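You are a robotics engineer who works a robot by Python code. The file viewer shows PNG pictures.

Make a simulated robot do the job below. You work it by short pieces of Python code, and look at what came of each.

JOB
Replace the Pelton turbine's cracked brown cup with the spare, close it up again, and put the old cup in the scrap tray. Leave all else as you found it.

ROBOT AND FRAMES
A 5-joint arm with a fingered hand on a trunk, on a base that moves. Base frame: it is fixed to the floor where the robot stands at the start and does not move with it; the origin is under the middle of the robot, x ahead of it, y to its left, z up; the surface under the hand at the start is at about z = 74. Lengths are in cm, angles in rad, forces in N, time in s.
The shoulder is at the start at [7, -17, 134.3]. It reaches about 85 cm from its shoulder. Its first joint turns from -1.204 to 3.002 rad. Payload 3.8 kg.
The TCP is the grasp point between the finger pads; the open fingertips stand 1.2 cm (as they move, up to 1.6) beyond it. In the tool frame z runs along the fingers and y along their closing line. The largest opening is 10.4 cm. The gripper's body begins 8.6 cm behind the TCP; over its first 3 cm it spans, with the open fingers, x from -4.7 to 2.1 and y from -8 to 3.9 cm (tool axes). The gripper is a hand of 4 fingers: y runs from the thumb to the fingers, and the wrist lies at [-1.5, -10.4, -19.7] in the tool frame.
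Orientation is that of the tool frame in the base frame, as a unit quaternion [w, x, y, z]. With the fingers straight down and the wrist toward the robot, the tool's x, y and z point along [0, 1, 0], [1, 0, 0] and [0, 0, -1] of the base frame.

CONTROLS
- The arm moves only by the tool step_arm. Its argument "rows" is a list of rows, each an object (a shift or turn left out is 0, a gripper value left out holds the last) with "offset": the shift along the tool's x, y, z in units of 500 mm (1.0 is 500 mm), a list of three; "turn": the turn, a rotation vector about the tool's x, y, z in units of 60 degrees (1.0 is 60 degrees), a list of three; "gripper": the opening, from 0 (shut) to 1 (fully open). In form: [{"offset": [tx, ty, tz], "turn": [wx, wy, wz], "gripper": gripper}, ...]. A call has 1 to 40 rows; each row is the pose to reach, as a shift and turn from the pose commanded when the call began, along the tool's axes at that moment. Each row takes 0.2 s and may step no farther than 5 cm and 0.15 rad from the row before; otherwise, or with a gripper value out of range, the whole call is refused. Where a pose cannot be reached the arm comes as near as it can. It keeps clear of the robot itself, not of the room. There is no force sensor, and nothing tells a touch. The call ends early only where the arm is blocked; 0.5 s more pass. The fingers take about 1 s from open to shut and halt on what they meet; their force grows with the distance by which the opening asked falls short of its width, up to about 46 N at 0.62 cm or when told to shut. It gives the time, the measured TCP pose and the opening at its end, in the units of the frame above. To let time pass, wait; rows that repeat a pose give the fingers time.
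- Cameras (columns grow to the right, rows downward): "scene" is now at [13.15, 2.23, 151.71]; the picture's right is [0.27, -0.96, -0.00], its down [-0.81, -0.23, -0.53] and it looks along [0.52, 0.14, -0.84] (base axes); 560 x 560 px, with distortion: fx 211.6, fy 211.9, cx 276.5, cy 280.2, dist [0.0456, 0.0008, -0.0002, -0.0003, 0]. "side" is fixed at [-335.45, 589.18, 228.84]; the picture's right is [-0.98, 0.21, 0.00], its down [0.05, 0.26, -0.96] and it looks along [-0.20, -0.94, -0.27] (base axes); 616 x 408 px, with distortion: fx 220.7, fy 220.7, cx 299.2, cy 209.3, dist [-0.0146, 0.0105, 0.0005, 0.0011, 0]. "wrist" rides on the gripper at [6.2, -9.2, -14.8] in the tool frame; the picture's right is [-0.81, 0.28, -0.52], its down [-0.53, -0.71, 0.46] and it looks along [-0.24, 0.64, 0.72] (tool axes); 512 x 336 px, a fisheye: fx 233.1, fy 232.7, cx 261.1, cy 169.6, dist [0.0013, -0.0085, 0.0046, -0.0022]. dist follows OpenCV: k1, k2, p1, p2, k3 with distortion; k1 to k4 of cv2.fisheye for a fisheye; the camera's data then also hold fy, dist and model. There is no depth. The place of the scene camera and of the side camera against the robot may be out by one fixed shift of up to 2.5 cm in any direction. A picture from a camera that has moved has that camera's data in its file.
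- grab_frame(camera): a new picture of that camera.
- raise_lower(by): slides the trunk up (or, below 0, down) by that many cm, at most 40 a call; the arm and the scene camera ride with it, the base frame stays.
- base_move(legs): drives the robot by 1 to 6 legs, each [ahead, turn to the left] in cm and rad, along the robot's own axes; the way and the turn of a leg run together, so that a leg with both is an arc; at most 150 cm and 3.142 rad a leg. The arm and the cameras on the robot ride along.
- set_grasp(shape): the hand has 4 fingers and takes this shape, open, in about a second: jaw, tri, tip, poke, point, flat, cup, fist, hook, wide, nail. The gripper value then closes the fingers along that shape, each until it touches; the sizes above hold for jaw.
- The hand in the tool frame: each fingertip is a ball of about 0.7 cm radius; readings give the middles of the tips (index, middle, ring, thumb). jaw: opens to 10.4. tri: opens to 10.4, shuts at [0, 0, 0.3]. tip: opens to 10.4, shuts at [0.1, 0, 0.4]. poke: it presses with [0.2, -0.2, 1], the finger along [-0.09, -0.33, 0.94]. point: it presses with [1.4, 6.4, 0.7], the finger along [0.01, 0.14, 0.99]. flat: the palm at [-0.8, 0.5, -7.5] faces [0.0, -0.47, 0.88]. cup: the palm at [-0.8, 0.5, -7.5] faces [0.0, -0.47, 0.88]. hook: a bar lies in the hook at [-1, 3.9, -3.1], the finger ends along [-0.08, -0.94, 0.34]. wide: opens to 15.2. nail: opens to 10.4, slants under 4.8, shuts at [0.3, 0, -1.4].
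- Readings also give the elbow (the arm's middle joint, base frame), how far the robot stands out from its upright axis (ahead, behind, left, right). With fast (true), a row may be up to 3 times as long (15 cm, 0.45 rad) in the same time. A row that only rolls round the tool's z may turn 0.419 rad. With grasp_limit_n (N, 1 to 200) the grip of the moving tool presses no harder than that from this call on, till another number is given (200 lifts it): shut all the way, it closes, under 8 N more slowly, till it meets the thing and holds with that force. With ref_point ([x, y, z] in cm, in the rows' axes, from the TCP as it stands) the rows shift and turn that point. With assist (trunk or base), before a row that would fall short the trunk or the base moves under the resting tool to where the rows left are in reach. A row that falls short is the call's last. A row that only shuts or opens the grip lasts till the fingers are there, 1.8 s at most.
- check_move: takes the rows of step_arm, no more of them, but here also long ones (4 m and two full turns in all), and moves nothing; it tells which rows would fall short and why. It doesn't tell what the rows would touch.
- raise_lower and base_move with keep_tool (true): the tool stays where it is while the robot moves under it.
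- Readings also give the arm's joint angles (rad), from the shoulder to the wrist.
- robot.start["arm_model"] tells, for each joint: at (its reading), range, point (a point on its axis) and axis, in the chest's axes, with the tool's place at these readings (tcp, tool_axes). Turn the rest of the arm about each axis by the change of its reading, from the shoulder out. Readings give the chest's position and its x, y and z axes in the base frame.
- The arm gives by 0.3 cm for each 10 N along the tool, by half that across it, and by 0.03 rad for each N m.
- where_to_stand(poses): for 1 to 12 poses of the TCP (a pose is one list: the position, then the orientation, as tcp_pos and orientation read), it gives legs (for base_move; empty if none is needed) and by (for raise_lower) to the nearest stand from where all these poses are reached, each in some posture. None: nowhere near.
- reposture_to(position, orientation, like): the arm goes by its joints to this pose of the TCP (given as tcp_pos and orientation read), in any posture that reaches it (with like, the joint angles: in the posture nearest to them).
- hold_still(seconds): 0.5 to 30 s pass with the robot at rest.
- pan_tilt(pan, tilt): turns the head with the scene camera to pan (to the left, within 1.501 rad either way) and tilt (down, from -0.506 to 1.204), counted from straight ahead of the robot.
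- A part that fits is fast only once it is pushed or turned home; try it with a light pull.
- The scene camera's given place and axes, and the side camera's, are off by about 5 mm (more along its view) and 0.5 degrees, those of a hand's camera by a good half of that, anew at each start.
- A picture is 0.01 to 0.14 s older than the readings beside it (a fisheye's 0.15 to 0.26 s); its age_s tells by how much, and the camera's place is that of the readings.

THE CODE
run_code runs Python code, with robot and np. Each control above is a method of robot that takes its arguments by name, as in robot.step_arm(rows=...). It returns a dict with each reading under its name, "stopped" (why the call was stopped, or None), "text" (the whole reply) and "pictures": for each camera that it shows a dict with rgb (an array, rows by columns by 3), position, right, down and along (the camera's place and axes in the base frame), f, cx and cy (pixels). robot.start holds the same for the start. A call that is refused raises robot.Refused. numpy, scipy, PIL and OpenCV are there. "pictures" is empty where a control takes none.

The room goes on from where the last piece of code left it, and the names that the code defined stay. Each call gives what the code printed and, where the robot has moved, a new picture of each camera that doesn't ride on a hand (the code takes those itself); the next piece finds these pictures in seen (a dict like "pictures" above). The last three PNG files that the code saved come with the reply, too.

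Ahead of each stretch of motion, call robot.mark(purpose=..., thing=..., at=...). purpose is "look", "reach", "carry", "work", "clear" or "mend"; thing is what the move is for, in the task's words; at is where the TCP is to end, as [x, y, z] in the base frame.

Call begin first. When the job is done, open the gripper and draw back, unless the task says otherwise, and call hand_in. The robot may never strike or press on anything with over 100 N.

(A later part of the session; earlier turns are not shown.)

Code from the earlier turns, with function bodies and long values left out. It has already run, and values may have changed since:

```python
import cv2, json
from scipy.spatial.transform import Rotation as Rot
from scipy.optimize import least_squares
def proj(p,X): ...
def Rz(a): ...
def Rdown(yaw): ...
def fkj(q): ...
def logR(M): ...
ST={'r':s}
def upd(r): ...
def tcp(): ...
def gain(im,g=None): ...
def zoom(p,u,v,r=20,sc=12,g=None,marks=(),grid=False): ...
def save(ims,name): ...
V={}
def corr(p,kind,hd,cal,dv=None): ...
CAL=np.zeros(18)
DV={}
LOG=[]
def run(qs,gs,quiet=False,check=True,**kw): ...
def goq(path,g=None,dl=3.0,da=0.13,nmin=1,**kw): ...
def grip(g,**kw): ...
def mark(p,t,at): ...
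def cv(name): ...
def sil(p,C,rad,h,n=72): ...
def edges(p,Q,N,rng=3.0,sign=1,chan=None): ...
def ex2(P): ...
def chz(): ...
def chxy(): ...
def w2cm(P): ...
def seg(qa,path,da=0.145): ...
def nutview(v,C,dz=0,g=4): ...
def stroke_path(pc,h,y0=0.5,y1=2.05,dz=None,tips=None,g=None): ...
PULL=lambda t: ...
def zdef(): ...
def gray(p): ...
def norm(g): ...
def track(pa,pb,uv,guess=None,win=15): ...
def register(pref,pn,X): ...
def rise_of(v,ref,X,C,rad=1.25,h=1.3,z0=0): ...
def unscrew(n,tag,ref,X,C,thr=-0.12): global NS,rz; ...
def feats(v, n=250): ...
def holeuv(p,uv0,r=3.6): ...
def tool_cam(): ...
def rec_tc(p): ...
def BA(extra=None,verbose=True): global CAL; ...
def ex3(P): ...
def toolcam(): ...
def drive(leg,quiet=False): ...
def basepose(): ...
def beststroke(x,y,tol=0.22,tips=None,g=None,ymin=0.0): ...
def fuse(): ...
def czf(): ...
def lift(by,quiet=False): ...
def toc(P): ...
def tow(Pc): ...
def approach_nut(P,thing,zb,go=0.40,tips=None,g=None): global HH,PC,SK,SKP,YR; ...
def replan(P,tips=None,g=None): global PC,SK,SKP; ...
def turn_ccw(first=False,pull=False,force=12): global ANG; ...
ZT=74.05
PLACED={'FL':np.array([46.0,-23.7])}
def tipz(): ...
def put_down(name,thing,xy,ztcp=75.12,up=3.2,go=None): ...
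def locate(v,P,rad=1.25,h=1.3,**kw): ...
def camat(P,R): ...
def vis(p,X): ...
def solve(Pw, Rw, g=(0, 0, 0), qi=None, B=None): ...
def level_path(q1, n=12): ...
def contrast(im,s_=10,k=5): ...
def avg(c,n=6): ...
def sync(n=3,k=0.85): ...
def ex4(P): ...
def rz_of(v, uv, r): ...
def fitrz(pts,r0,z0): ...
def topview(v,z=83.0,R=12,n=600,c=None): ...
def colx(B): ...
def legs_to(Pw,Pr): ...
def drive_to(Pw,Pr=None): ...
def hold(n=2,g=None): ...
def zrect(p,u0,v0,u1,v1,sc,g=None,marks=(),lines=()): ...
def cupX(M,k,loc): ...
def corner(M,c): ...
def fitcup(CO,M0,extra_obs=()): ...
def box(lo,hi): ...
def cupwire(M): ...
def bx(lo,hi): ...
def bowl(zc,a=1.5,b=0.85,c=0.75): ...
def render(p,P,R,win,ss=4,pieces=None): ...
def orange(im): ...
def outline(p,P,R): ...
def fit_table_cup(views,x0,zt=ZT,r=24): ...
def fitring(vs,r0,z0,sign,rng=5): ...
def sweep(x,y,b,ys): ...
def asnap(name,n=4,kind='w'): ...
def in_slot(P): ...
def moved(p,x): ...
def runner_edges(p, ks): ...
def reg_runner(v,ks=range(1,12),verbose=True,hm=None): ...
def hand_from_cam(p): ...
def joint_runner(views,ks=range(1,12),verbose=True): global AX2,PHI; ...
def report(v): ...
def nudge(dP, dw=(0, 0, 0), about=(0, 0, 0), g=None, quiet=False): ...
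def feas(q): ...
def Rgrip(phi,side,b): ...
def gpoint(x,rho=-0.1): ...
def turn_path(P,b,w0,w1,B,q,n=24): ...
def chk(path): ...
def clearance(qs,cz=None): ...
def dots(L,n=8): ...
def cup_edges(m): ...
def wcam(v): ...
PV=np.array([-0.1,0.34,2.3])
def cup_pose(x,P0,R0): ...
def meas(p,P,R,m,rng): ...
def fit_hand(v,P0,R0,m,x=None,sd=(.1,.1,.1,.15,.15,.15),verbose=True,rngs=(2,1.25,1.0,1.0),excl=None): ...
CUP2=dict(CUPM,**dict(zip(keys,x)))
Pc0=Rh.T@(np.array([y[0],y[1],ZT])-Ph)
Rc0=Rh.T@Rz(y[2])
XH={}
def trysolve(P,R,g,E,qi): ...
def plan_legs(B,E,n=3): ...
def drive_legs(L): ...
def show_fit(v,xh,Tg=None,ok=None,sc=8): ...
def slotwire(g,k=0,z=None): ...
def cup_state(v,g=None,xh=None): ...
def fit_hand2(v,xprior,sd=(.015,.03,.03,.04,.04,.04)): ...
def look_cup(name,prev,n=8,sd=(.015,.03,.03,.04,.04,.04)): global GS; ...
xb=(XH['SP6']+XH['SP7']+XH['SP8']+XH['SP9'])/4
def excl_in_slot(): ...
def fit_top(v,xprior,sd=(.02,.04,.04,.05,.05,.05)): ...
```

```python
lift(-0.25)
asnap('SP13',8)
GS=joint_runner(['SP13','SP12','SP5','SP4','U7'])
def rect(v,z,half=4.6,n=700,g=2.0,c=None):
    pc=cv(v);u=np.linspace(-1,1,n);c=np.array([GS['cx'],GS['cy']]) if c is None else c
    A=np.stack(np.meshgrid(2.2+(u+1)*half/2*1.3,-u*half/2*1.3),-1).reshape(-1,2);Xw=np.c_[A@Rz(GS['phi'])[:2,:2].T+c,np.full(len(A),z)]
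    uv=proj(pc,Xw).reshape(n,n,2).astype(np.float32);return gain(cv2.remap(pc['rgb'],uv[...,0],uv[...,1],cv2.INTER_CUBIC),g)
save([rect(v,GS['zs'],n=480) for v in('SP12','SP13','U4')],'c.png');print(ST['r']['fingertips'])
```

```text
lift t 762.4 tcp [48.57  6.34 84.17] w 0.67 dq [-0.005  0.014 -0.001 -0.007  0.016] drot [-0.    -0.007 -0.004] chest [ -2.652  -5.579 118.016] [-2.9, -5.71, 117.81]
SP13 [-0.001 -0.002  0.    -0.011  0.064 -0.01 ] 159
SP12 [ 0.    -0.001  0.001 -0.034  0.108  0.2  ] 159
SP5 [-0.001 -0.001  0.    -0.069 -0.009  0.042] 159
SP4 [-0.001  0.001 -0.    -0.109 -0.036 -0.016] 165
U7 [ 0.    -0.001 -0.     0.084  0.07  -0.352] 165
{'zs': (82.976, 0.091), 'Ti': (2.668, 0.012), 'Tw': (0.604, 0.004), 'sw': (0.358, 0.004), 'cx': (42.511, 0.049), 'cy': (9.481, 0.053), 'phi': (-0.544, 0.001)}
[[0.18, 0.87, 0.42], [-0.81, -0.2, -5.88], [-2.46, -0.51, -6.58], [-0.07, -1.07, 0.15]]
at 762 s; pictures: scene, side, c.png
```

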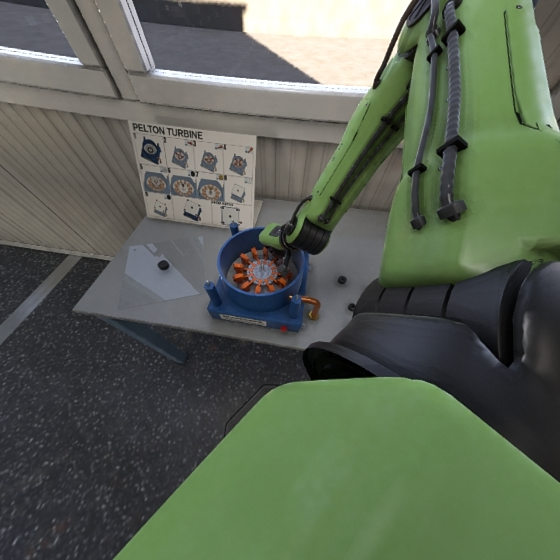

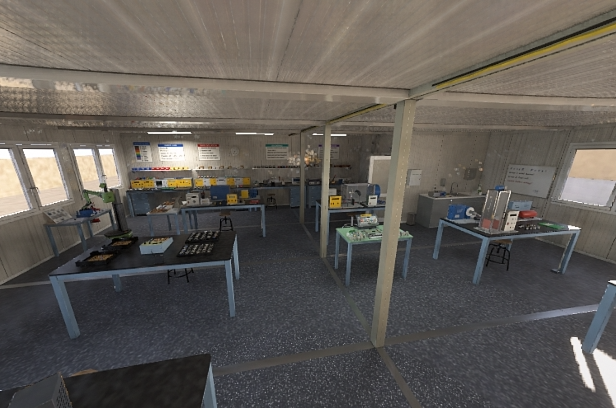

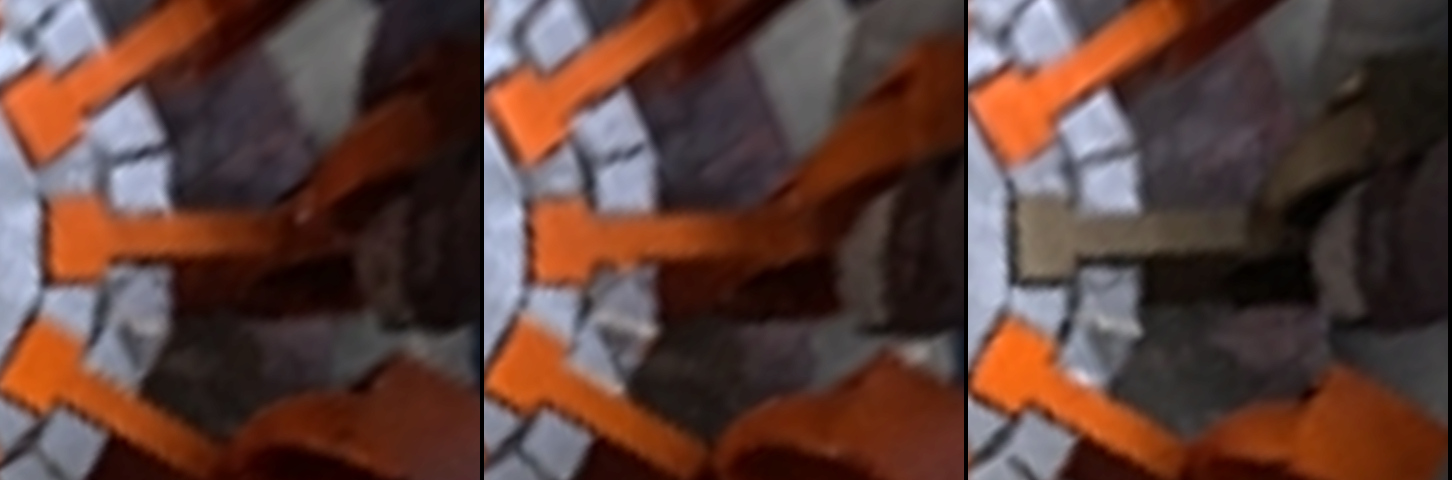

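```python
mark('clear','spare cup',[48.6,6.2,95.0])
grip(0.21)
asnap('SP14',4)
lift(95.0-tipz())
asnap('SP15',8);asnap('SP15s',3,'s')
GS=joint_runner(['SP15','SP13','SP5','SP4','U7'])
pc=cv('SP15');uv=proj(pc,[GS['cx'],GS['cy'],83])[0]
save([zoom(pc,uv[0],uv[1],80,5,g=1.4),rect('SP15',GS['zs'],n=600,g=1.4)],'c.png')
for i,l in enumerate(LOG):
    if l[7]=='tri' and l[2][2]<89 and (i==0 or np.linalg.norm(l[2]-LOG[i-1][2])>0.6 or abs(l[6]-LOG[i-1][6])>.5) and (np.linalg.norm(l[2][:2]-[42.5,9.5])>2 or l[2][2]<86.5 or abs(l[2][2]-87)>.7): print(i,l[0],l[2],l[6],round(l[5],3),l[4],logR(l[3]@Rdown(0).T))
```

```text
t 764.1 tcp [48.59  6.36 83.78] w 2.07 dq [-0.009  0.013 -0.008  0.004  0.014] drot [-0.002  0.003 -0.002] chest [ -2.632  -5.559 117.626] [-2.84, -5.73, 117.88]
lift t 765.9 tcp [48.68  6.24 94.7 ] w 2.21 dq [ 0.003 -0.008 -0.003  0.004 -0.007] drot [0.002 0.001 0.   ] chest [ -2.542  -5.679 128.546] [-2.73, -5.79, 128.62]
SP15 [ 0.    -0.001  0.001  0.055  0.018  0.023] 165
SP13 [-0.001 -0.002  0.    -0.023  0.079  0.019] 159
SP5 [-0.001 -0.001 -0.    -0.08   0.005  0.068] 159
SP4 [-0.     0.001 -0.    -0.118 -0.024 -0.006] 165
U7 [ 0.    -0.001 -0.     0.072  0.083 -0.326] 165
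{'zs': (83.018, 0.096), 'Ti': (2.665, 0.013), 'Tw': (0.606, 0.005), 'sw': (0.36, 0.004), 'cx': (42.493, 0.044), 'cy': (9.492, 0.048), 'phi': (-0.544, 0.001)}
39 [-1.132  2.418  1.734  0.736  0.498] [ 45.79 -23.99  76.42] 1.81 0.038 [  8.34   4.61 114.43] [-0.024  0.01   2.088]
40 [-1.132  2.418  1.734  0.736  0.498] [ 45.72 -23.98  75.12] 1.86 0.038 [  8.35   4.75 113.09] [-0.02   0.014  2.086]
41 [-1.132  2.418  1.734  0.736  0.498] [ 45.76 -23.95  75.28] 4.36 0.038 [  8.38   4.64 113.09] [-0.019  0.009  2.091]
69 [-1.118  2.485  1.858  0.654  0.464] [ 48.57 -15.14  75.25] 1.85 0.182 [ 10.01   5.12 113.18] [-0.029  0.004  2.331]
70 [-1.118  2.485  1.858  0.654  0.464] [ 48.55 -15.15  75.24] 4.14 0.182 [ 10.     5.12 113.17] [-0.029  0.004  2.331]
99 [-1.114  2.487  1.868  0.645  0.467] [ 31.17 -26.2   75.29] 1.84 0.101 [ -5.78  -3.2  112.78] [-0.023  0.005  2.25 ]
100 [-1.114  2.487  1.868  0.645  0.467] [ 31.25 -26.19  75.07] 4.17 0.101 [ -5.76  -3.19 112.78] [-0.023  0.005  2.25 ]
130 [-1.11   2.422  1.886  0.581  0.501] [ 32.98 -17.59  75.16] 1.96 0.446 [ -9.63  -7.78 113.51] [-0.052 -0.011  2.493]
131 [-1.11   2.422  1.886  0.581  0.501] [ 33.18 -17.73  75.29] 4.11 0.446 [ -9.65  -7.78 113.51] [-0.05  -0.009  2.493]
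139 [-0.944  2.148  1.91   0.448  0.955] [44.8  43.36 77.56] 2.03 1.285 [  5.99  15.9  113.43] [0.004 0.004 2.684]
140 [-0.944  2.148  1.91   0.448  0.955] [44.81 43.43 76.11] 2.12 1.285 [  6.02  15.9  111.96] [0.004 0.004 2.684]
141 [-0.944  2.148  1.91   0.448  0.955] [44.92 43.23 75.88] 4.94 1.285 [  6.06  15.83 111.68] [0.006 0.006 2.684]
174 [-1.116  2.517  1.841  0.696  0.445] [42.4   9.54 88.8 ] 1.69 0.777 [ -0.9    4.16 126.3 ] [-0.011  0.002  2.98 ]
177 [-1.116  2.517  1.841  0.696  0.445] [ 41.21 -31.65  75.11] 1.65 -0.478 [ 22.61   8.01 112.36] [-0.008  0.005  1.721]
178 [-1.116  2.517  1.841  0.696  0.445] [ 41.19 -31.55  75.15] 4.89 -0.478 [ 22.64   8.03 112.41] [0.    0.    1.723]
182 [-0.945  2.122  1.99   0.341  0.978] [42.4   9.56 85.74] 3.93 0.774 [ -2.67   4.16 122.35] [ 0.002 -0.002  2.124]
183 [-0.945  2.122  1.99   0.341  0.978] [42.42  9.55 85.77] 1.31 0.774 [ -2.66   4.15 122.35] [ 0.002 -0.002  2.124]
184 [-0.945  2.122  1.99   0.341  0.978] [42.56  9.4  88.67] 1.3 0.774 [ -2.68   4.11 125.2 ] [ 0.002 -0.002  2.124]
187 [-0.945  2.122  1.99   0.341  0.978] [ 39.63 -18.36  75.19] 1.1 0.092 [  1.17   6.   111.62] [ 0.003 -0.003  1.443]
188 [-0.945  2.122  1.99   0.341  0.978] [ 39.6  -18.37  75.16] 3.7 0.092 [  1.17   5.99 111.62] [ 0.005 -0.002  1.443]
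193 [-0.96   2.108  1.979  0.344  0.959] [42.55  9.5  84.74] 5.26 0.785 [ -2.64   4.25 121.56] [0.    0.    2.138]
194 [-0.96   2.108  1.979  0.344  0.959] [42.55  9.49 84.71] 2.44 0.785 [ -2.61   4.26 121.55] [0.    0.    2.138]
198 [-0.96   2.108  1.979  0.344  0.959] [ 33.48 -42.05  75.66] 2.16 -0.406 [ 11.84  -2.01 112.66] [-0.001  0.001  0.949]
199 [-0.96   2.108  1.979  0.344  0.959] [ 33.43 -42.07  75.61] 5.49 -0.406 [ 11.82  -2.03 112.66] [-0.001  0.001  0.949]
at 766 s; pictures: scene, side, c.png
```

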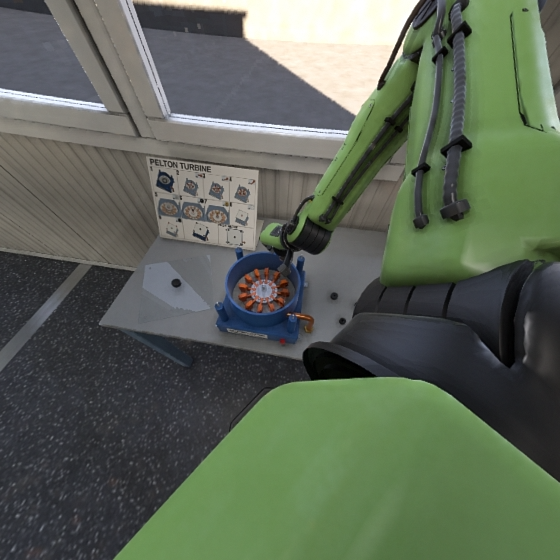

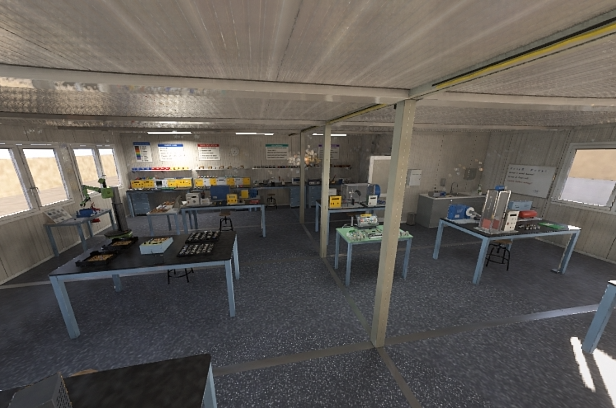

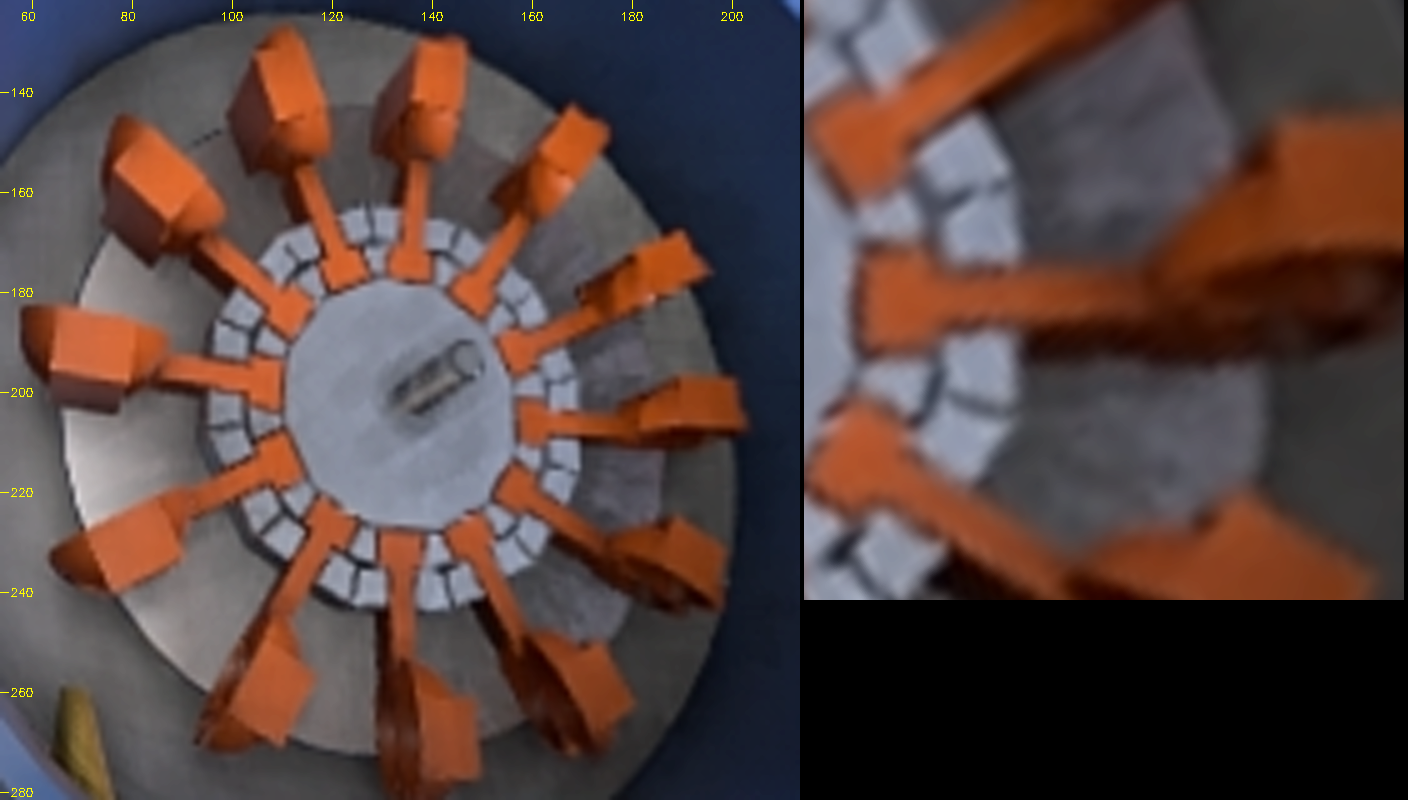

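```python
QD=LOG[193][0].copy();Pr=fkj(QD)[0];print(Pr,logR(fkj(QD)[1]@Rdown(0).T),PLACED)
DISC=np.array([33.45,-42.07,ZT+1.6])
legs,E=legs_to(DISC,Pr);print(legs,E,colx(E))
mark('reach','clamp disc',[DISC[0],DISC[1],75.6])
upd(robot.set_grasp(shape='tri'));ST['g']=1.0
drive_legs(legs)
goq(level_path(QD,10),g=0.52)
lift(81.0-tipz())
p=asnap('E1',6);pc=cv('E1');uv=proj(pc,DISC)[0];print(uv,fuse())
def ring(C,r,n=48): 
    a=np.linspace(0,2*np.pi,n,endpoint=False);return np.array(C)+np.c_[r*np.cos(a),r*np.sin(a),0*a]
save([zoom(pc,uv[0],uv[1],55,7,g=1.2,marks=[(proj(pc,ring(DISC,1.7)),(0,255,0)),(proj(pc,ring(DISC,.4,12)),(0,255,0)),(proj(pc,ring(DISC-[0,0,1.1],4.55)),(255,0,0))]),p['rgb']],'a.png')
```

```text
[ 35.774 -28.252 -36.946] [-0.    0.    1.35] {'FL': array([ 46. , -23.7]), 'FR': array([ 48.55, -15.15]), 'NR': array([ 31.25, -26.19]), 'NL': array([ 33.18, -17.73]), 'BR': array([ 41.19, -31.55]), 'CO': array([ 39.6 , -18.37]), 'DI': array([ 33.43, -42.07])}
[[0.0, -1.1105549917812443], [7.021928374477959, 0.0]] [ 4.185 -7.12  -0.205] 6.018810818176248
drive t 771.3 tcp [ 37.56 -47.78  94.75] w 9.82 dq [ 0.003 -0.005 -0.001  0.005 -0.007] drot [-0.002 -0.001 -0.   ] chest [  4.038  -7.258 128.596] [4.21, -7.11, 128.67]
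 t 773.8 tcp [ 33.49 -42.22  91.66] w 5.18 dq [ 0.002 -0.005 -0.005  0.01  -0.006] drot [ 0.005 -0.003  0.003] chest [  4.145  -7.337 128.606] [4.13, -7.14, 128.61]
lift t 775.6 tcp [ 33.51 -42.15  80.88] w 5.35 dq [ 0.004 -0.003 -0.005  0.01  -0.004] drot [ 0.005 -0.003 -0.001] chest [  4.165  -7.267 117.826] [4.18, -7.1, 117.92]
[229.932 230.51 ] [ 4.165 -7.14  -0.203]
at 776 s; pictures: scene, side, a.png
```

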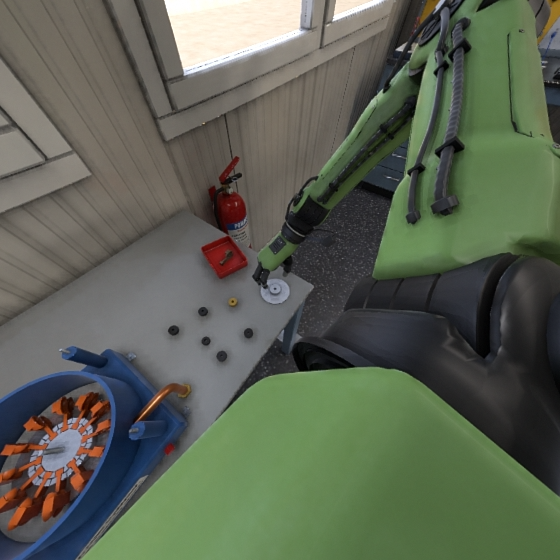

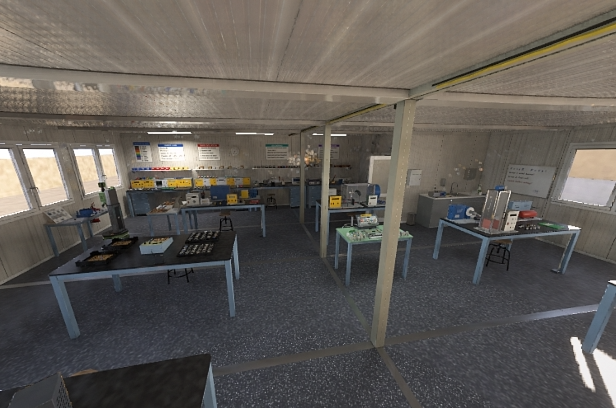

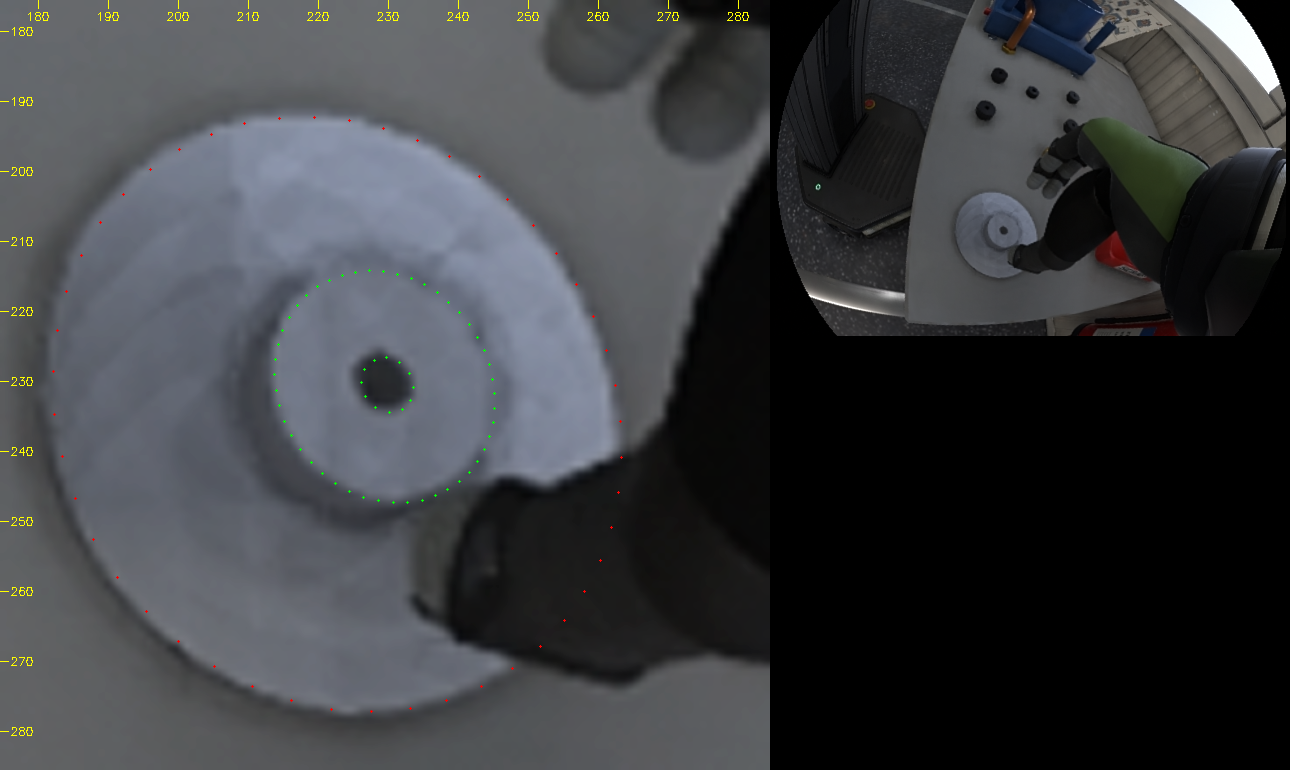

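```python
lift(75.6-0.5*(tipz()+tcp()[2]))
asnap('E2',4)
run([ST['q']]*4,[0]*4,check=False,grasp_limit_n=16)
asnap('E3',8);print(ST['r']['fingertips'])
save([zoom(cv(v),250,218,45,5,g=1.3) for v in('E2','E3','D3')],'a.png')
```

```text
lift t 776.7 tcp [ 33.73 -42.14  75.59] w 5.37 dq [ 0.004 -0.    -0.003  0.009  0.001] drot [ 0.003 -0.003 -0.001] chest [  4.385  -7.257 112.536] [4.08, -7.15, 112.47]
 t 778.8 tcp [ 33.52 -42.06  75.63] w 2.5 dq [ 0.002 -0.001 -0.003  0.007 -0.003] drot [ 0.003 -0.003 -0.001] chest [  4.175  -7.177 112.576] [4.24, -7.13, 112.52]
[[0.85, 1.94, 0.37], [-1.05, 1.62, 0.3], [-2.53, -0.67, -6.14], [-0.01, -2.13, 0.26]]
at 779 s; pictures: scene, side, a.png
```

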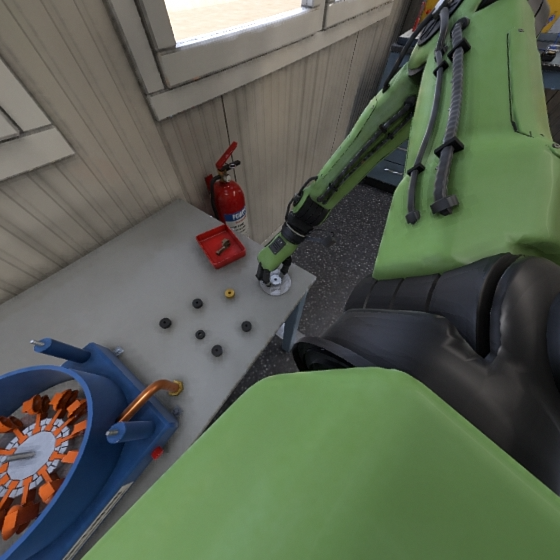

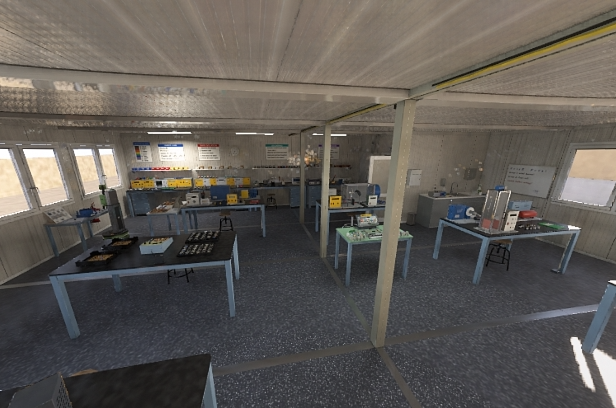

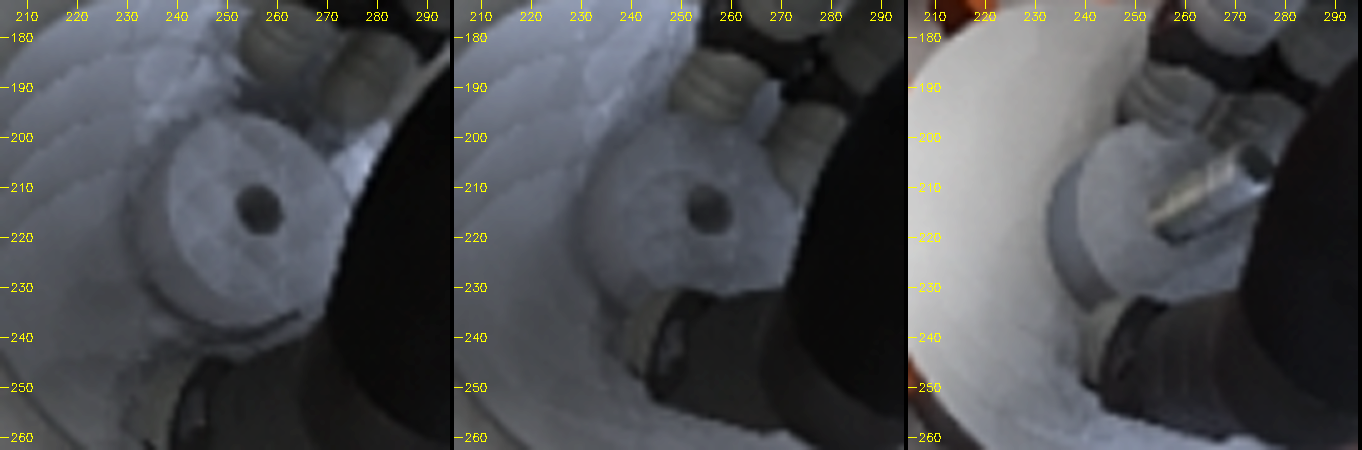

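```python
SH=np.array([GS['cx'],GS['cy'],86.95])
mark('carry','clamp disc',[SH[0],SH[1],84.65])
lift(18.6)
asnap('E4',8)
legs,E=legs_to(SH,fkj(ST['q'])[0]);print(legs,E,colx(E))
drive_legs(legs)
p=asnap('E5',8);print(ST['r']['fingertips'],fuse())
save([zoom(cv(v),250,218,60,4,g=1.3) for v in('E3','E4','E5')],'a.png');save([p['rgb']],'b.png')
```

```text
lift t 781.5 tcp [ 33.42 -42.26  94.  ] w 2.48 dq [-0.002 -0.007 -0.003  0.005 -0.008] drot [ 0.003 -0.003 -0.004] chest [  4.075  -7.377 130.946] [4.16, -7.11, 131.11]
[[-4.075233772193513, 1.2834620290704224]] [ 0.724 -8.765  1.08 ] 8.663438747523859
drive t 785.1 tcp [42.73  9.53 94.14] w 2.31 dq [ 0.    -0.007 -0.005  0.007 -0.006] drot [0.003 0.003 0.002] chest [  0.962  -8.73  131.086] [0.82, -8.8, 131.28]
[[0.7, 1.99, 0.43], [-0.96, 1.59, 0.39], [-2.43, -0.42, -6.49], [0.02, -2.2, 0.32]] [ 0.89  -8.76   1.081]
at 785 s; pictures: scene, side, a.png, b.png
```

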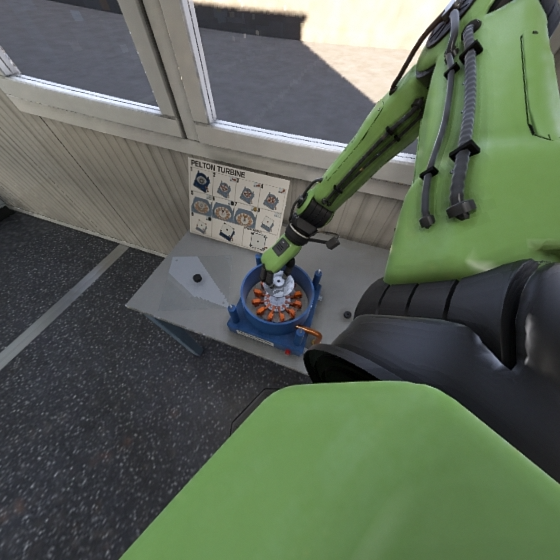

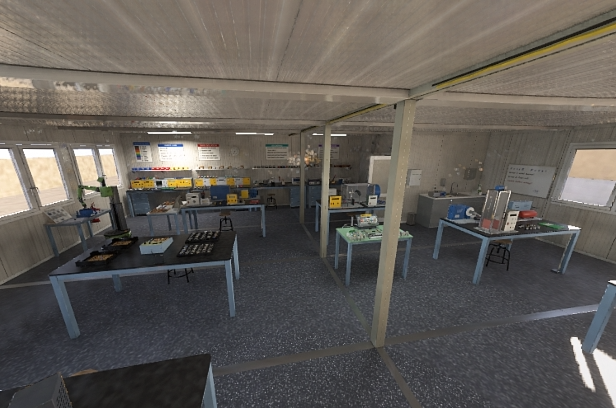

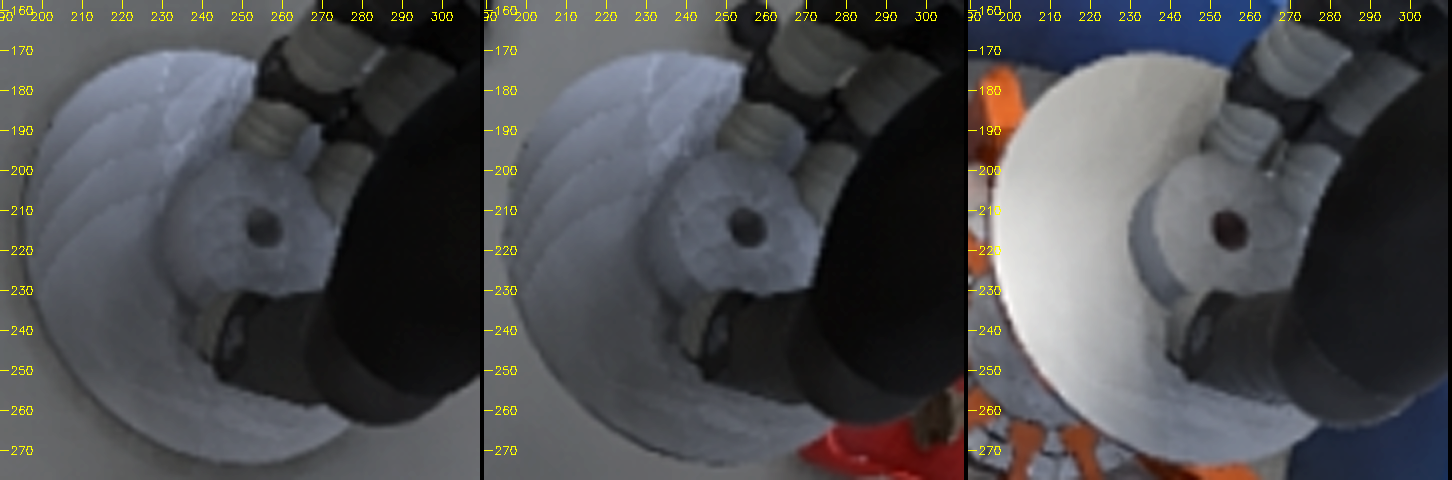

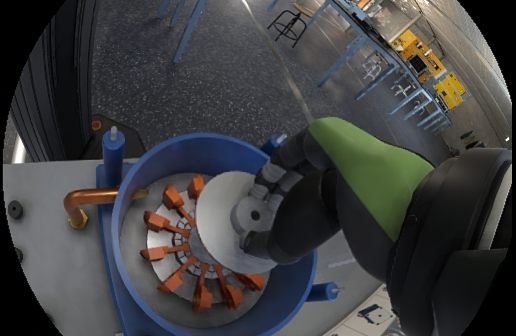

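```python
TM=dict(cx=GS['cx'],cy=GS['cy'],phi=GS['phi'],zs=82.97,Ti=2.67,Tw=.607,sw=.36,hx=GS['cx'],hy=GS['cy'],r1=10.75,r2=11.4,zr=89.3,ri=6.2,ro=7.74,tf=.2,tb=.86,zt=84.68)
def turb_edges(m):
    X=[];T=[];K=[];C=np.array([m['cx'],m['cy'],0])
    for k in range(12):
        R=Rz(m['phi']+k*np.pi/6);zs,Ti,Tw,sw,zt=m['zs'],m['Ti'],m['Tw'],m['sw'],m['zt']
        for a,b,n,kk in[((Ti,-.35,zs),(Ti,.35,zs),(-1,0,0),0),((2.9,-Tw,zs),(3.3,-Tw,zs),(0,-1,0),0),((2.9,Tw,zs),(3.3,Tw,zs),(0,1,0),0),((3.7,-sw,zs),(4.25,-sw,zs),(0,-1,0),0),((3.7,sw,zs),(4.25,sw,zs),(0,1,0),0),
                        ((m['ri']+.3,m['tb'],zt),(m['ro']-.3,m['tb'],zt),(0,1,0),1),((m['ro'],.35,zt),(m['ro'],.7,zt),(1,0,0),1)]:
            a=np.array(a);b=np.array(b)
            for t in(0,.5,1): X.append(C+R@(a+(b-a)*t));T.append(R@np.cross([0,0,1],n));K.append(kk)
    for rr,kk in((m['r1'],2),(m['r2'],3)):
        for a in np.linspace(0,2*np.pi,90,endpoint=False): X.append([m['hx']+rr*np.cos(a),m['hy']+rr*np.sin(a),m['zr']]);T.append([-np.sin(a),np.cos(a),0]);K.append(kk)
    return np.array(X),np.array(T),np.array(K)
def handmask(extra=None):
    m=np.zeros((336,512),np.uint8);cv2.fillPoly(m,[np.int32([(308,112),(345,112),(440,150),(512,140),(512,336),(385,336),(375,280),(335,238),(285,268),(232,262),(232,225),(243,185),(275,140)])],1)
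    yy_,xx=np.mgrid[:336,:512];m[np.hypot(xx-261,yy_-170)>250]=1;m[:3]=1;m[-3:]=1
    if extra is not None: cv2.fillConvexPoly(m,cv2.convexHull(np.int32(extra)),1)
    return m
def meas_turb(p,m,rng,mask,use):
    X,T,K=turb_edges(m);Q=proj(p,X);Nw=np.cross(T,[0,0,1.]);D=proj(p,X+.05*T)-Q;D/=np.linalg.norm(D,axis=1)[:,None];N=np.c_[-D[:,1],D[:,0]]
    N*=np.sign(((proj(p,X+.05*Nw)-Q)*N).sum(1))[:,None]
    o0,s0=edges(p,Q,N,rng,chan=[-.3,.4,1.0]);o1,s1=edges(p,Q,N,rng,sign=0);o2,s2=edges(p,Q,N,rng,chan=[.33,.5,.6]);o3,s3=edges(p,Q,N,rng,chan=[.6,.1,-.9])
    off=np.choose(K,[o0,o1,o2,o1]);st=np.choose(K,[s0,s1,s2,s1]);facing=((p['position']-X)*Nw).sum(1)>0
    ok=(st>12)&(np.abs(off)<rng-.05)&(mask[np.clip(Q[:,1].astype(int),0,335),np.clip(Q[:,0].astype(int),0,511)]==0)&np.isin(K,use)
    ok&=~((K==1)&facing)
    return Q+off[:,None]*N,N,ok,K
MASK={}
def reg_views(views,free=(),m=None,use=(0,1,2,3),rngs=(2.5,1.5,1.0),verbose=True):
    m=dict(TM if m is None else m);free=list(free);nf=len(free);x=np.r_[[m[k] for k in free],np.zeros(6*len(views))];x0=x.copy();P0=[corr(*V[v],CAL) for v in views]
    for rng in rngs:
        mm=dict(m,**dict(zip(free,x)));D=[meas_turb(moved(p0,x[nf+6*i:nf+6+6*i]),mm,rng,MASK.get(views[i],handmask()),USE.get(views[i],use)) for i,p0 in enumerate(P0)]
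        def f(x):
            X,T,K=turb_edges(dict(m,**dict(zip(free,x)))) if nf else XT;r=[(x[:nf]-x0[:nf])/.15]
            for i,(p0,(Tg,N,ok,K)) in enumerate(zip(P0,D)):
                d=x[nf+6*i:nf+6+6*i];r+=[((proj(moved(p0,d),X[ok])-Tg[ok])*N[ok]).sum(1)/.4,d[:3]/.003,d[3:]/.12]
            return np.concatenate(r)
        XT=turb_edges(m);r=least_squares(f,x,loss='cauchy',f_scale=1.5);x=r.x
    sd=np.sqrt(np.diag(np.linalg.pinv(r.jac.T@r.jac)));mm=dict(m,**dict(zip(free,x)))
    for i,v in enumerate(views):
        DV[v]=x[nf+6*i:nf+6+6*i];Tg,N,ok,K=D[i];e=((proj(cv(v),turb_edges(mm)[0])-Tg)*N).sum(1);ED[v]=(Tg,ok)
        if verbose: print(v,DV[v],[(int((ok&(K==k)).sum()),round(float(np.median(np.abs(e[ok&(K==k)]))),2)) for k in range(4) if (ok&(K==k)).any()])
    if nf: print({k:(round(float(mm[k]),3),round(float(s_),3)) for k,s_ in zip(free,sd)})
    return mm
ED={};USE={}
base_views=['SP4','SP15','SP5','U7','SP13']
TM=reg_views(base_views,free=[k for k in TM if k not in('cx','cy','zs','tf','ri')])
pc=cv('SP15');im=cv2.resize(pc['rgb'],None,fx=3,fy=3,interpolation=cv2.INTER_CUBIC)
for u in proj(pc,turb_edges(TM)[0])[ED['SP15'][1]]: cv2.circle(im,tuple(np.int32((u+.5)*3)),1,(0,255,0),-1)
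save([im[:,:1000]],'a.png')
```

```text
SP4 [-0.001 -0.002 -0.    -0.218 -0.01  -0.016] [(179, 0.2), (38, 0.19), (68, 0.15), (79, 0.17)]
SP15 [-0.005 -0.001  0.001  0.021  0.118  0.076] [(179, 0.18), (42, 0.18), (69, 0.12), (76, 0.17)]
SP5 [-0.001  0.     0.    -0.084 -0.001  0.068] [(166, 0.19), (30, 0.17), (59, 0.15), (52, 0.2)]
U7 [ 0.002 -0.006  0.001 -0.022  0.078 -0.584] [(176, 0.2), (33, 0.15), (69, 0.1), (72, 0.13)]
SP13 [-0.002 -0.002 -0.    -0.039  0.082 -0.012] [(165, 0.19), (26, 0.22), (34, 0.16), (22, 0.18)]
{'phi': (-0.543, 0.001), 'Ti': (2.669, 0.008), 'Tw': (0.608, 0.003), 'sw': (0.363, 0.003), 'hx': (42.49, 0.01), 'hy': (9.468, 0.008), 'r1': (10.714, 0.032), 'r2': (11.317, 0.034), 'zr': (89.157, 0.025), 'ro': (7.777, 0.023), 'tb': (0.898, 0.009), 'zt': (84.677, 0.015)}
at 785 s; pictures: a.png
```

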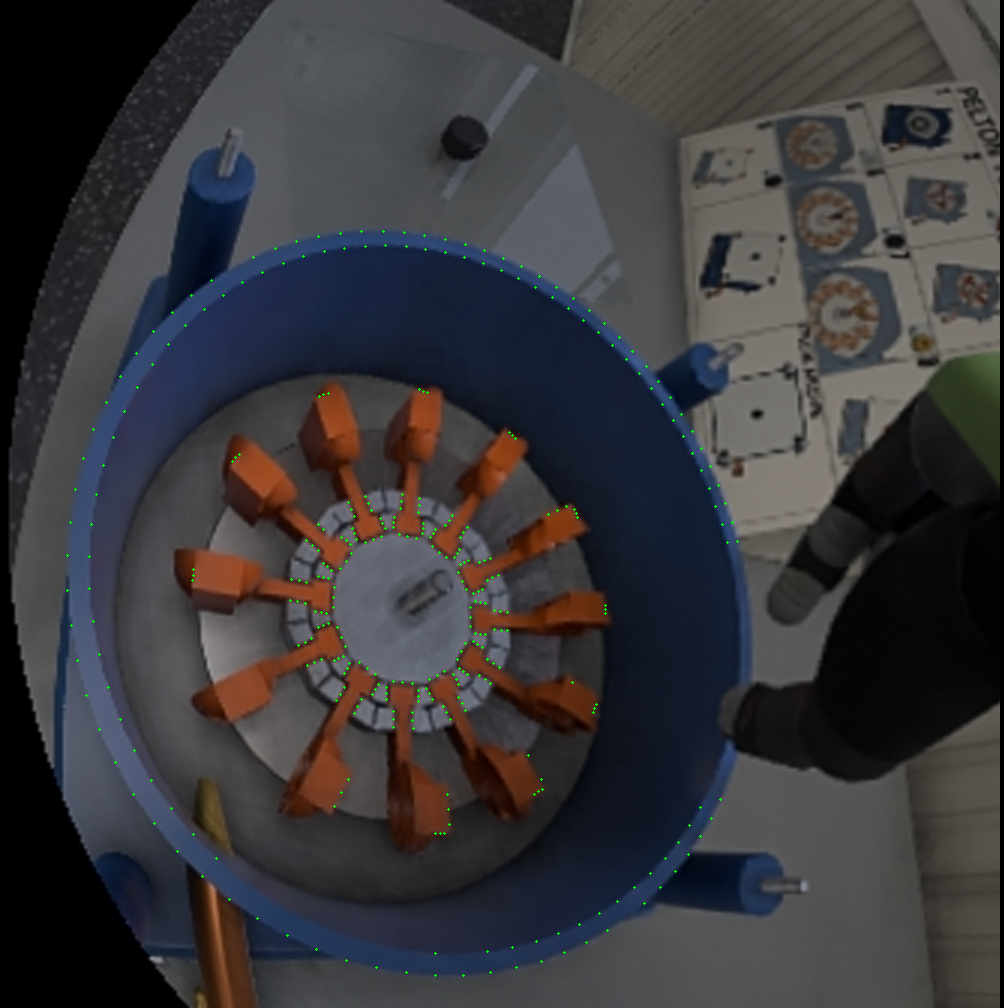

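```python
TM['hx']=TM['cx'];TM['hy']=TM['cy']
TM=reg_views(base_views,free=['r1','r2','zr','ro','tb','zt'],verbose=False)
CC=np.array([TM['cx'],TM['cy']])
ims=[]
for v in('SP4','SP15','SP5','SP13','U7'):
    pc=cv(v);S_=np.r_[CC,86.95];uv=proj(pc,S_)[0];ims.append(zoom(pc,uv[0],uv[1],12,12,g=1.6,marks=[(proj(pc,ring(S_,.35,16)),(0,255,0))]))
save(ims,'a.png')
DM=dict(R=4.55,dz=1.1,th=.45,rh=1.7,ro=.42)
def circle_pts(r,z,n): 
    a=np.linspace(0,2*np.pi,n,endpoint=False);return np.c_[r*np.cos(a),r*np.sin(a),np.full(n,z)],np.c_[np.cos(a),np.sin(a),0*a]
def part_meas(p,P,R,circs,rng,mask):
    # circs: (radius, z, n, side, sign); side: 0 all, 1 facing the camera, -1 away from it
    out=[]
    for r_,z,n,side,sign in circs:
        X,Nw=circle_pts(r_,z,n);Xw=P+X@R.T;Nw=Nw@R.T;Q=proj(p,Xw);Tn=np.cross(R[:,2],Nw);D=proj(p,Xw+.03*Tn)-Q;D/=np.linalg.norm(D,axis=1)[:,None];N=np.c_[-D[:,1],D[:,0]]
        N*=np.sign(((proj(p,Xw+.03*Nw)-Q)*N).sum(1))[:,None];off,st=edges(p,Q,N,rng,sign=sign)
        v=p['position']-Xw;v/=np.linalg.norm(v,axis=1)[:,None];fc=(v*Nw).sum(1)
        ok=(st>8)&(np.abs(off)<rng-.05)&(mask[np.clip(Q[:,1].astype(int),0,335),np.clip(Q[:,0].astype(int),0,511)]==0)
        if side: ok&=fc*side>0.1
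        out.append((Q+off[:,None]*N,N,ok))
    return out
def part_res(p,P,R,circs,D):
    return np.concatenate([((proj(p,P+circle_pts(c[0],c[1],c[2])[0]@R.T)-Tg)*N).sum(1)[ok] for c,(Tg,N,ok) in zip(circs,D)])
def fingermask(kind='disc'):
    m=np.zeros((336,512),np.uint8)
    cv2.fillPoly(m,[np.int32([(254,165),(246,186),(247,196),(258,201),(266,201),(272,212),(269,228),(250,228),(238,238),(238,256),(268,264),(288,268),(340,240),(340,130),(280,130)])],1);return m
dcirc=lambda m:[(m['R'],-m['dz'],90,0,0),(m['rh'],0,40,0,0),(m['ro'],0,20,0,1)]
ims=[]
for v in('D3','D4','D5','E5'):
    p=wcam(v);ims.append(zoom(p,246,220,56,3,g=1.4))
save(ims,'b.png')
for v in('D3','D4','D5','E5'): print(v,hand_from_cam(cv(v))[0])
```

```text
{'r1': (10.726, 0.013), 'r2': (11.333, 0.014), 'zr': (89.136, 0.01), 'ro': (7.776, 0.012), 'tb': (0.895, 0.009), 'zt': (84.678, 0.014)}
D3 [42.672  9.357 84.658]
D4 [42.652  9.447 89.709]
D5 [42.724  9.364 94.164]
E5 [42.834  9.492 94.268]
at 785 s; pictures: a.png, b.png
```

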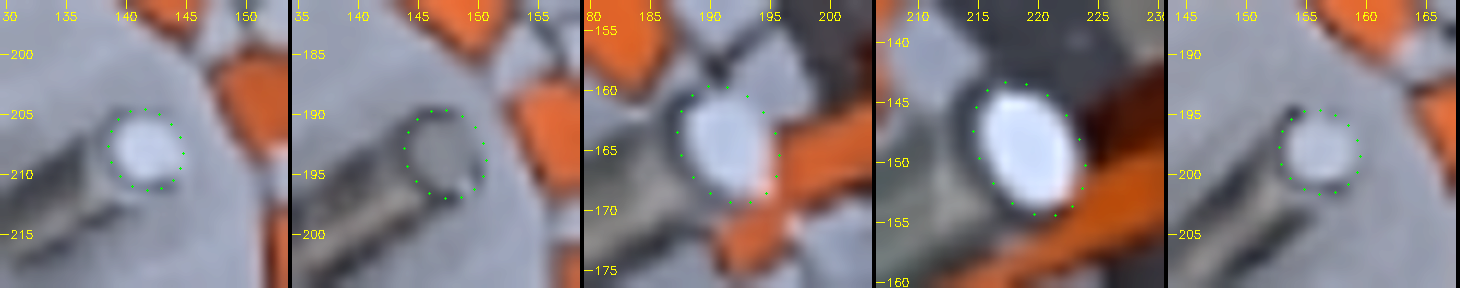

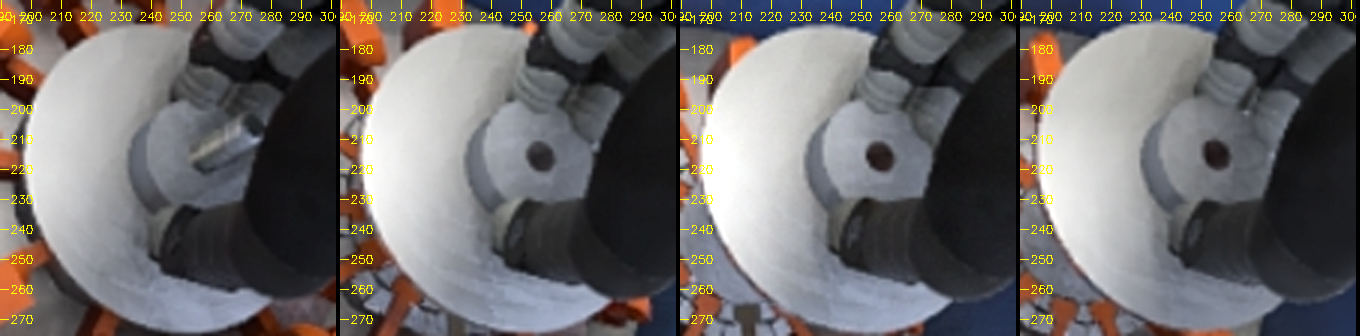

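```python
RT=np.diag([1.,-1,-1])   # part z up in the tool frame
def part_pose(x): return np.array(x[:3]),Rot.from_rotvec([x[3],x[4],0]).as_matrix()@RT
def fit_parts(views,circf,m,free,x0s,mask,sd=(.5,.5,.5,.1,.1),rngs=(2.5,1.5,1.0),cams=None,sdm=.1):
    free=list(free);nf=len(free);x=np.r_[[m[k] for k in free],np.concatenate(x0s)];x0=x.copy();cams=[wcam(v) for v in views] if cams is None else cams
    for rng in rngs:
        mm=dict(m,**dict(zip(free,x)));D=[part_meas(p,*part_pose(x[nf+5*i:nf+5*i+5]),circf(mm),rng,mask) for i,p in enumerate(cams)]
        def f(x):
            mm=dict(m,**dict(zip(free,x)));r=[(x[:nf]-x0[:nf])/sdm]
            for i,p in enumerate(cams):
                y=x[nf+5*i:nf+5*i+5];r+=[part_res(p,*part_pose(y),circf(mm),D[i])/.3,(y-x0[nf+5*i:nf+5*i+5])/np.array(sd)]
            return np.concatenate(r)
        r=least_squares(f,x,loss='cauchy',f_scale=1.5);x=r.x
    s=np.sqrt(np.diag(np.linalg.pinv(r.jac.T@r.jac)));mm=dict(m,**dict(zip(free,x)));out={}
    if nf: print({k:(round(float(mm[k]),3),round(float(a),3)) for k,a in zip(free,s)})
    for i,v in enumerate(views):
        y=x[nf+5*i:nf+5*i+5];out[v]=y;e=part_res(cams[i],*part_pose(y),circf(mm),D[i]);print(v,y,'sd',s[nf+5*i:nf+5*i+5],[int(d[2].sum()) for d in D[i]],round(float(np.median(np.abs(e))),2));PD[v]=D[i]
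    return mm,out
PD={}
def show_part(v,y,circs,u=246,w=220,r=56,sc=6,g=1.4):
    p=wcam(v);P,R=part_pose(y);mk=[(proj(p,P+circle_pts(*c[:3])[0]@R.T),(0,255,0)) for c in circs]+[(d[0][d[2]],(255,0,255)) for d in PD[v] if d[2].sum()>8]
    return zoom(p,u,w,r,sc,g=g,marks=mk)
dcirc=lambda m:[(m['R'],-m['dz'],90,0,0),(m['rh'],0,40,0,0),(m['ro'],0,20,0,1)]
FM=fingermask();y0=np.array([.1,.1,0.1,0,0])
DM,YD=fit_parts(['D4','D5','E5','E4'],dcirc,DM,['dz','rh','ro'],[y0]*4,FM)
_,o=fit_parts(['D3'],lambda m:dcirc(m)[:2],DM,[],[YD['D4']],FM);YD.update(o)
def discmask(v,y,r=4.8):
    P,R=part_pose(y);return handmask(proj(wcam(v),np.vstack([P+circle_pts(r,z,40)[0]@R.T for z in(-1,-1.7)])))
for v in('D3','D4','D5','E5'): MASK[v]=discmask(v,YD[v])
USE['D3']=(1,2,3)
reg_views(['D3','D4','D5','E5'])
def part_state(v,y,h,C=None):
    C=CC if C is None else C;P,R=part_pose(y);Ph,Rh=hand_from_cam(cv(v));top=Ph+Rh@P;ax=Rh@R[:,2];bot=top-h*ax
    print(v,'top',top,'bottom offset',bot[:2]-C[:2],'z %.2f'%bot[2],'axis',ax[:2]);return bot,ax,P-h*R[:,2]
for v in('D3','D4','D5','E5'): part_state(v,YD[v],1.6)
save([show_part(v,YD[v],dcirc(DM)) for v in('D4','E5')],'b.png')
```

```text
{'dz': (1.162, 0.014), 'rh': (1.654, 0.007), 'ro': (0.425, 0.004)}
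D4 [ 0.234 -0.055  0.087 -0.009 -0.025] sd [0.009 0.011 0.025 0.006 0.008] [53, 13, 20] 0.17
D5 [ 0.248 -0.064  0.088 -0.003 -0.04 ] sd [0.009 0.01  0.023 0.006 0.008] [52, 15, 20] 0.17
E5 [ 0.358 -0.055  0.122  0.015  0.014] sd [0.009 0.011 0.022 0.005 0.007] [54, 13, 20] 0.16
E4 [ 0.471 -0.185 -0.221  0.004 -0.058] sd [0.013 0.017 0.035 0.006 0.01 ] [44, 11, 20] 0.24
D3 [ 0.167 -0.05   0.089 -0.011 -0.013] sd [0.011 0.01  0.03  0.006 0.009] [53, 13] 0.16
D3 [ 0.001 -0.002  0.001 -0.085  0.078  0.104] [(28, 0.16), (44, 0.15), (45, 0.21)]
D4 [ 0.002 -0.002  0.001 -0.15  -0.011  0.039] [(23, 0.26), (23, 0.21), (51, 0.18), (52, 0.19)]
D5 [ 0.003 -0.001  0.002 -0.1    0.011  0.074] [(66, 0.21), (17, 0.17), (56, 0.14), (57, 0.17)]
E5 [ 0.001 -0.001  0.003 -0.091 -0.029 -0.01 ] [(74, 0.21), (17, 0.14), (54, 0.19), (58, 0.14)]
D3 top [42.501  9.321 84.686] bottom offset [ 0.019 -0.142] z 83.09 axis [-0.006 -0.018]
D4 top [42.454  9.252 89.631] bottom offset [-0.008 -0.199] z 88.03 axis [-0.019 -0.026]
D5 top [42.452  9.232 94.182] bottom offset [ 0.014 -0.216] z 92.58 axis [-0.034 -0.028]
E5 top [42.542  9.162 94.14 ] bottom offset [ 0.05  -0.352] z 92.54 axis [-0.001  0.014]
at 785 s; pictures: b.png
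```

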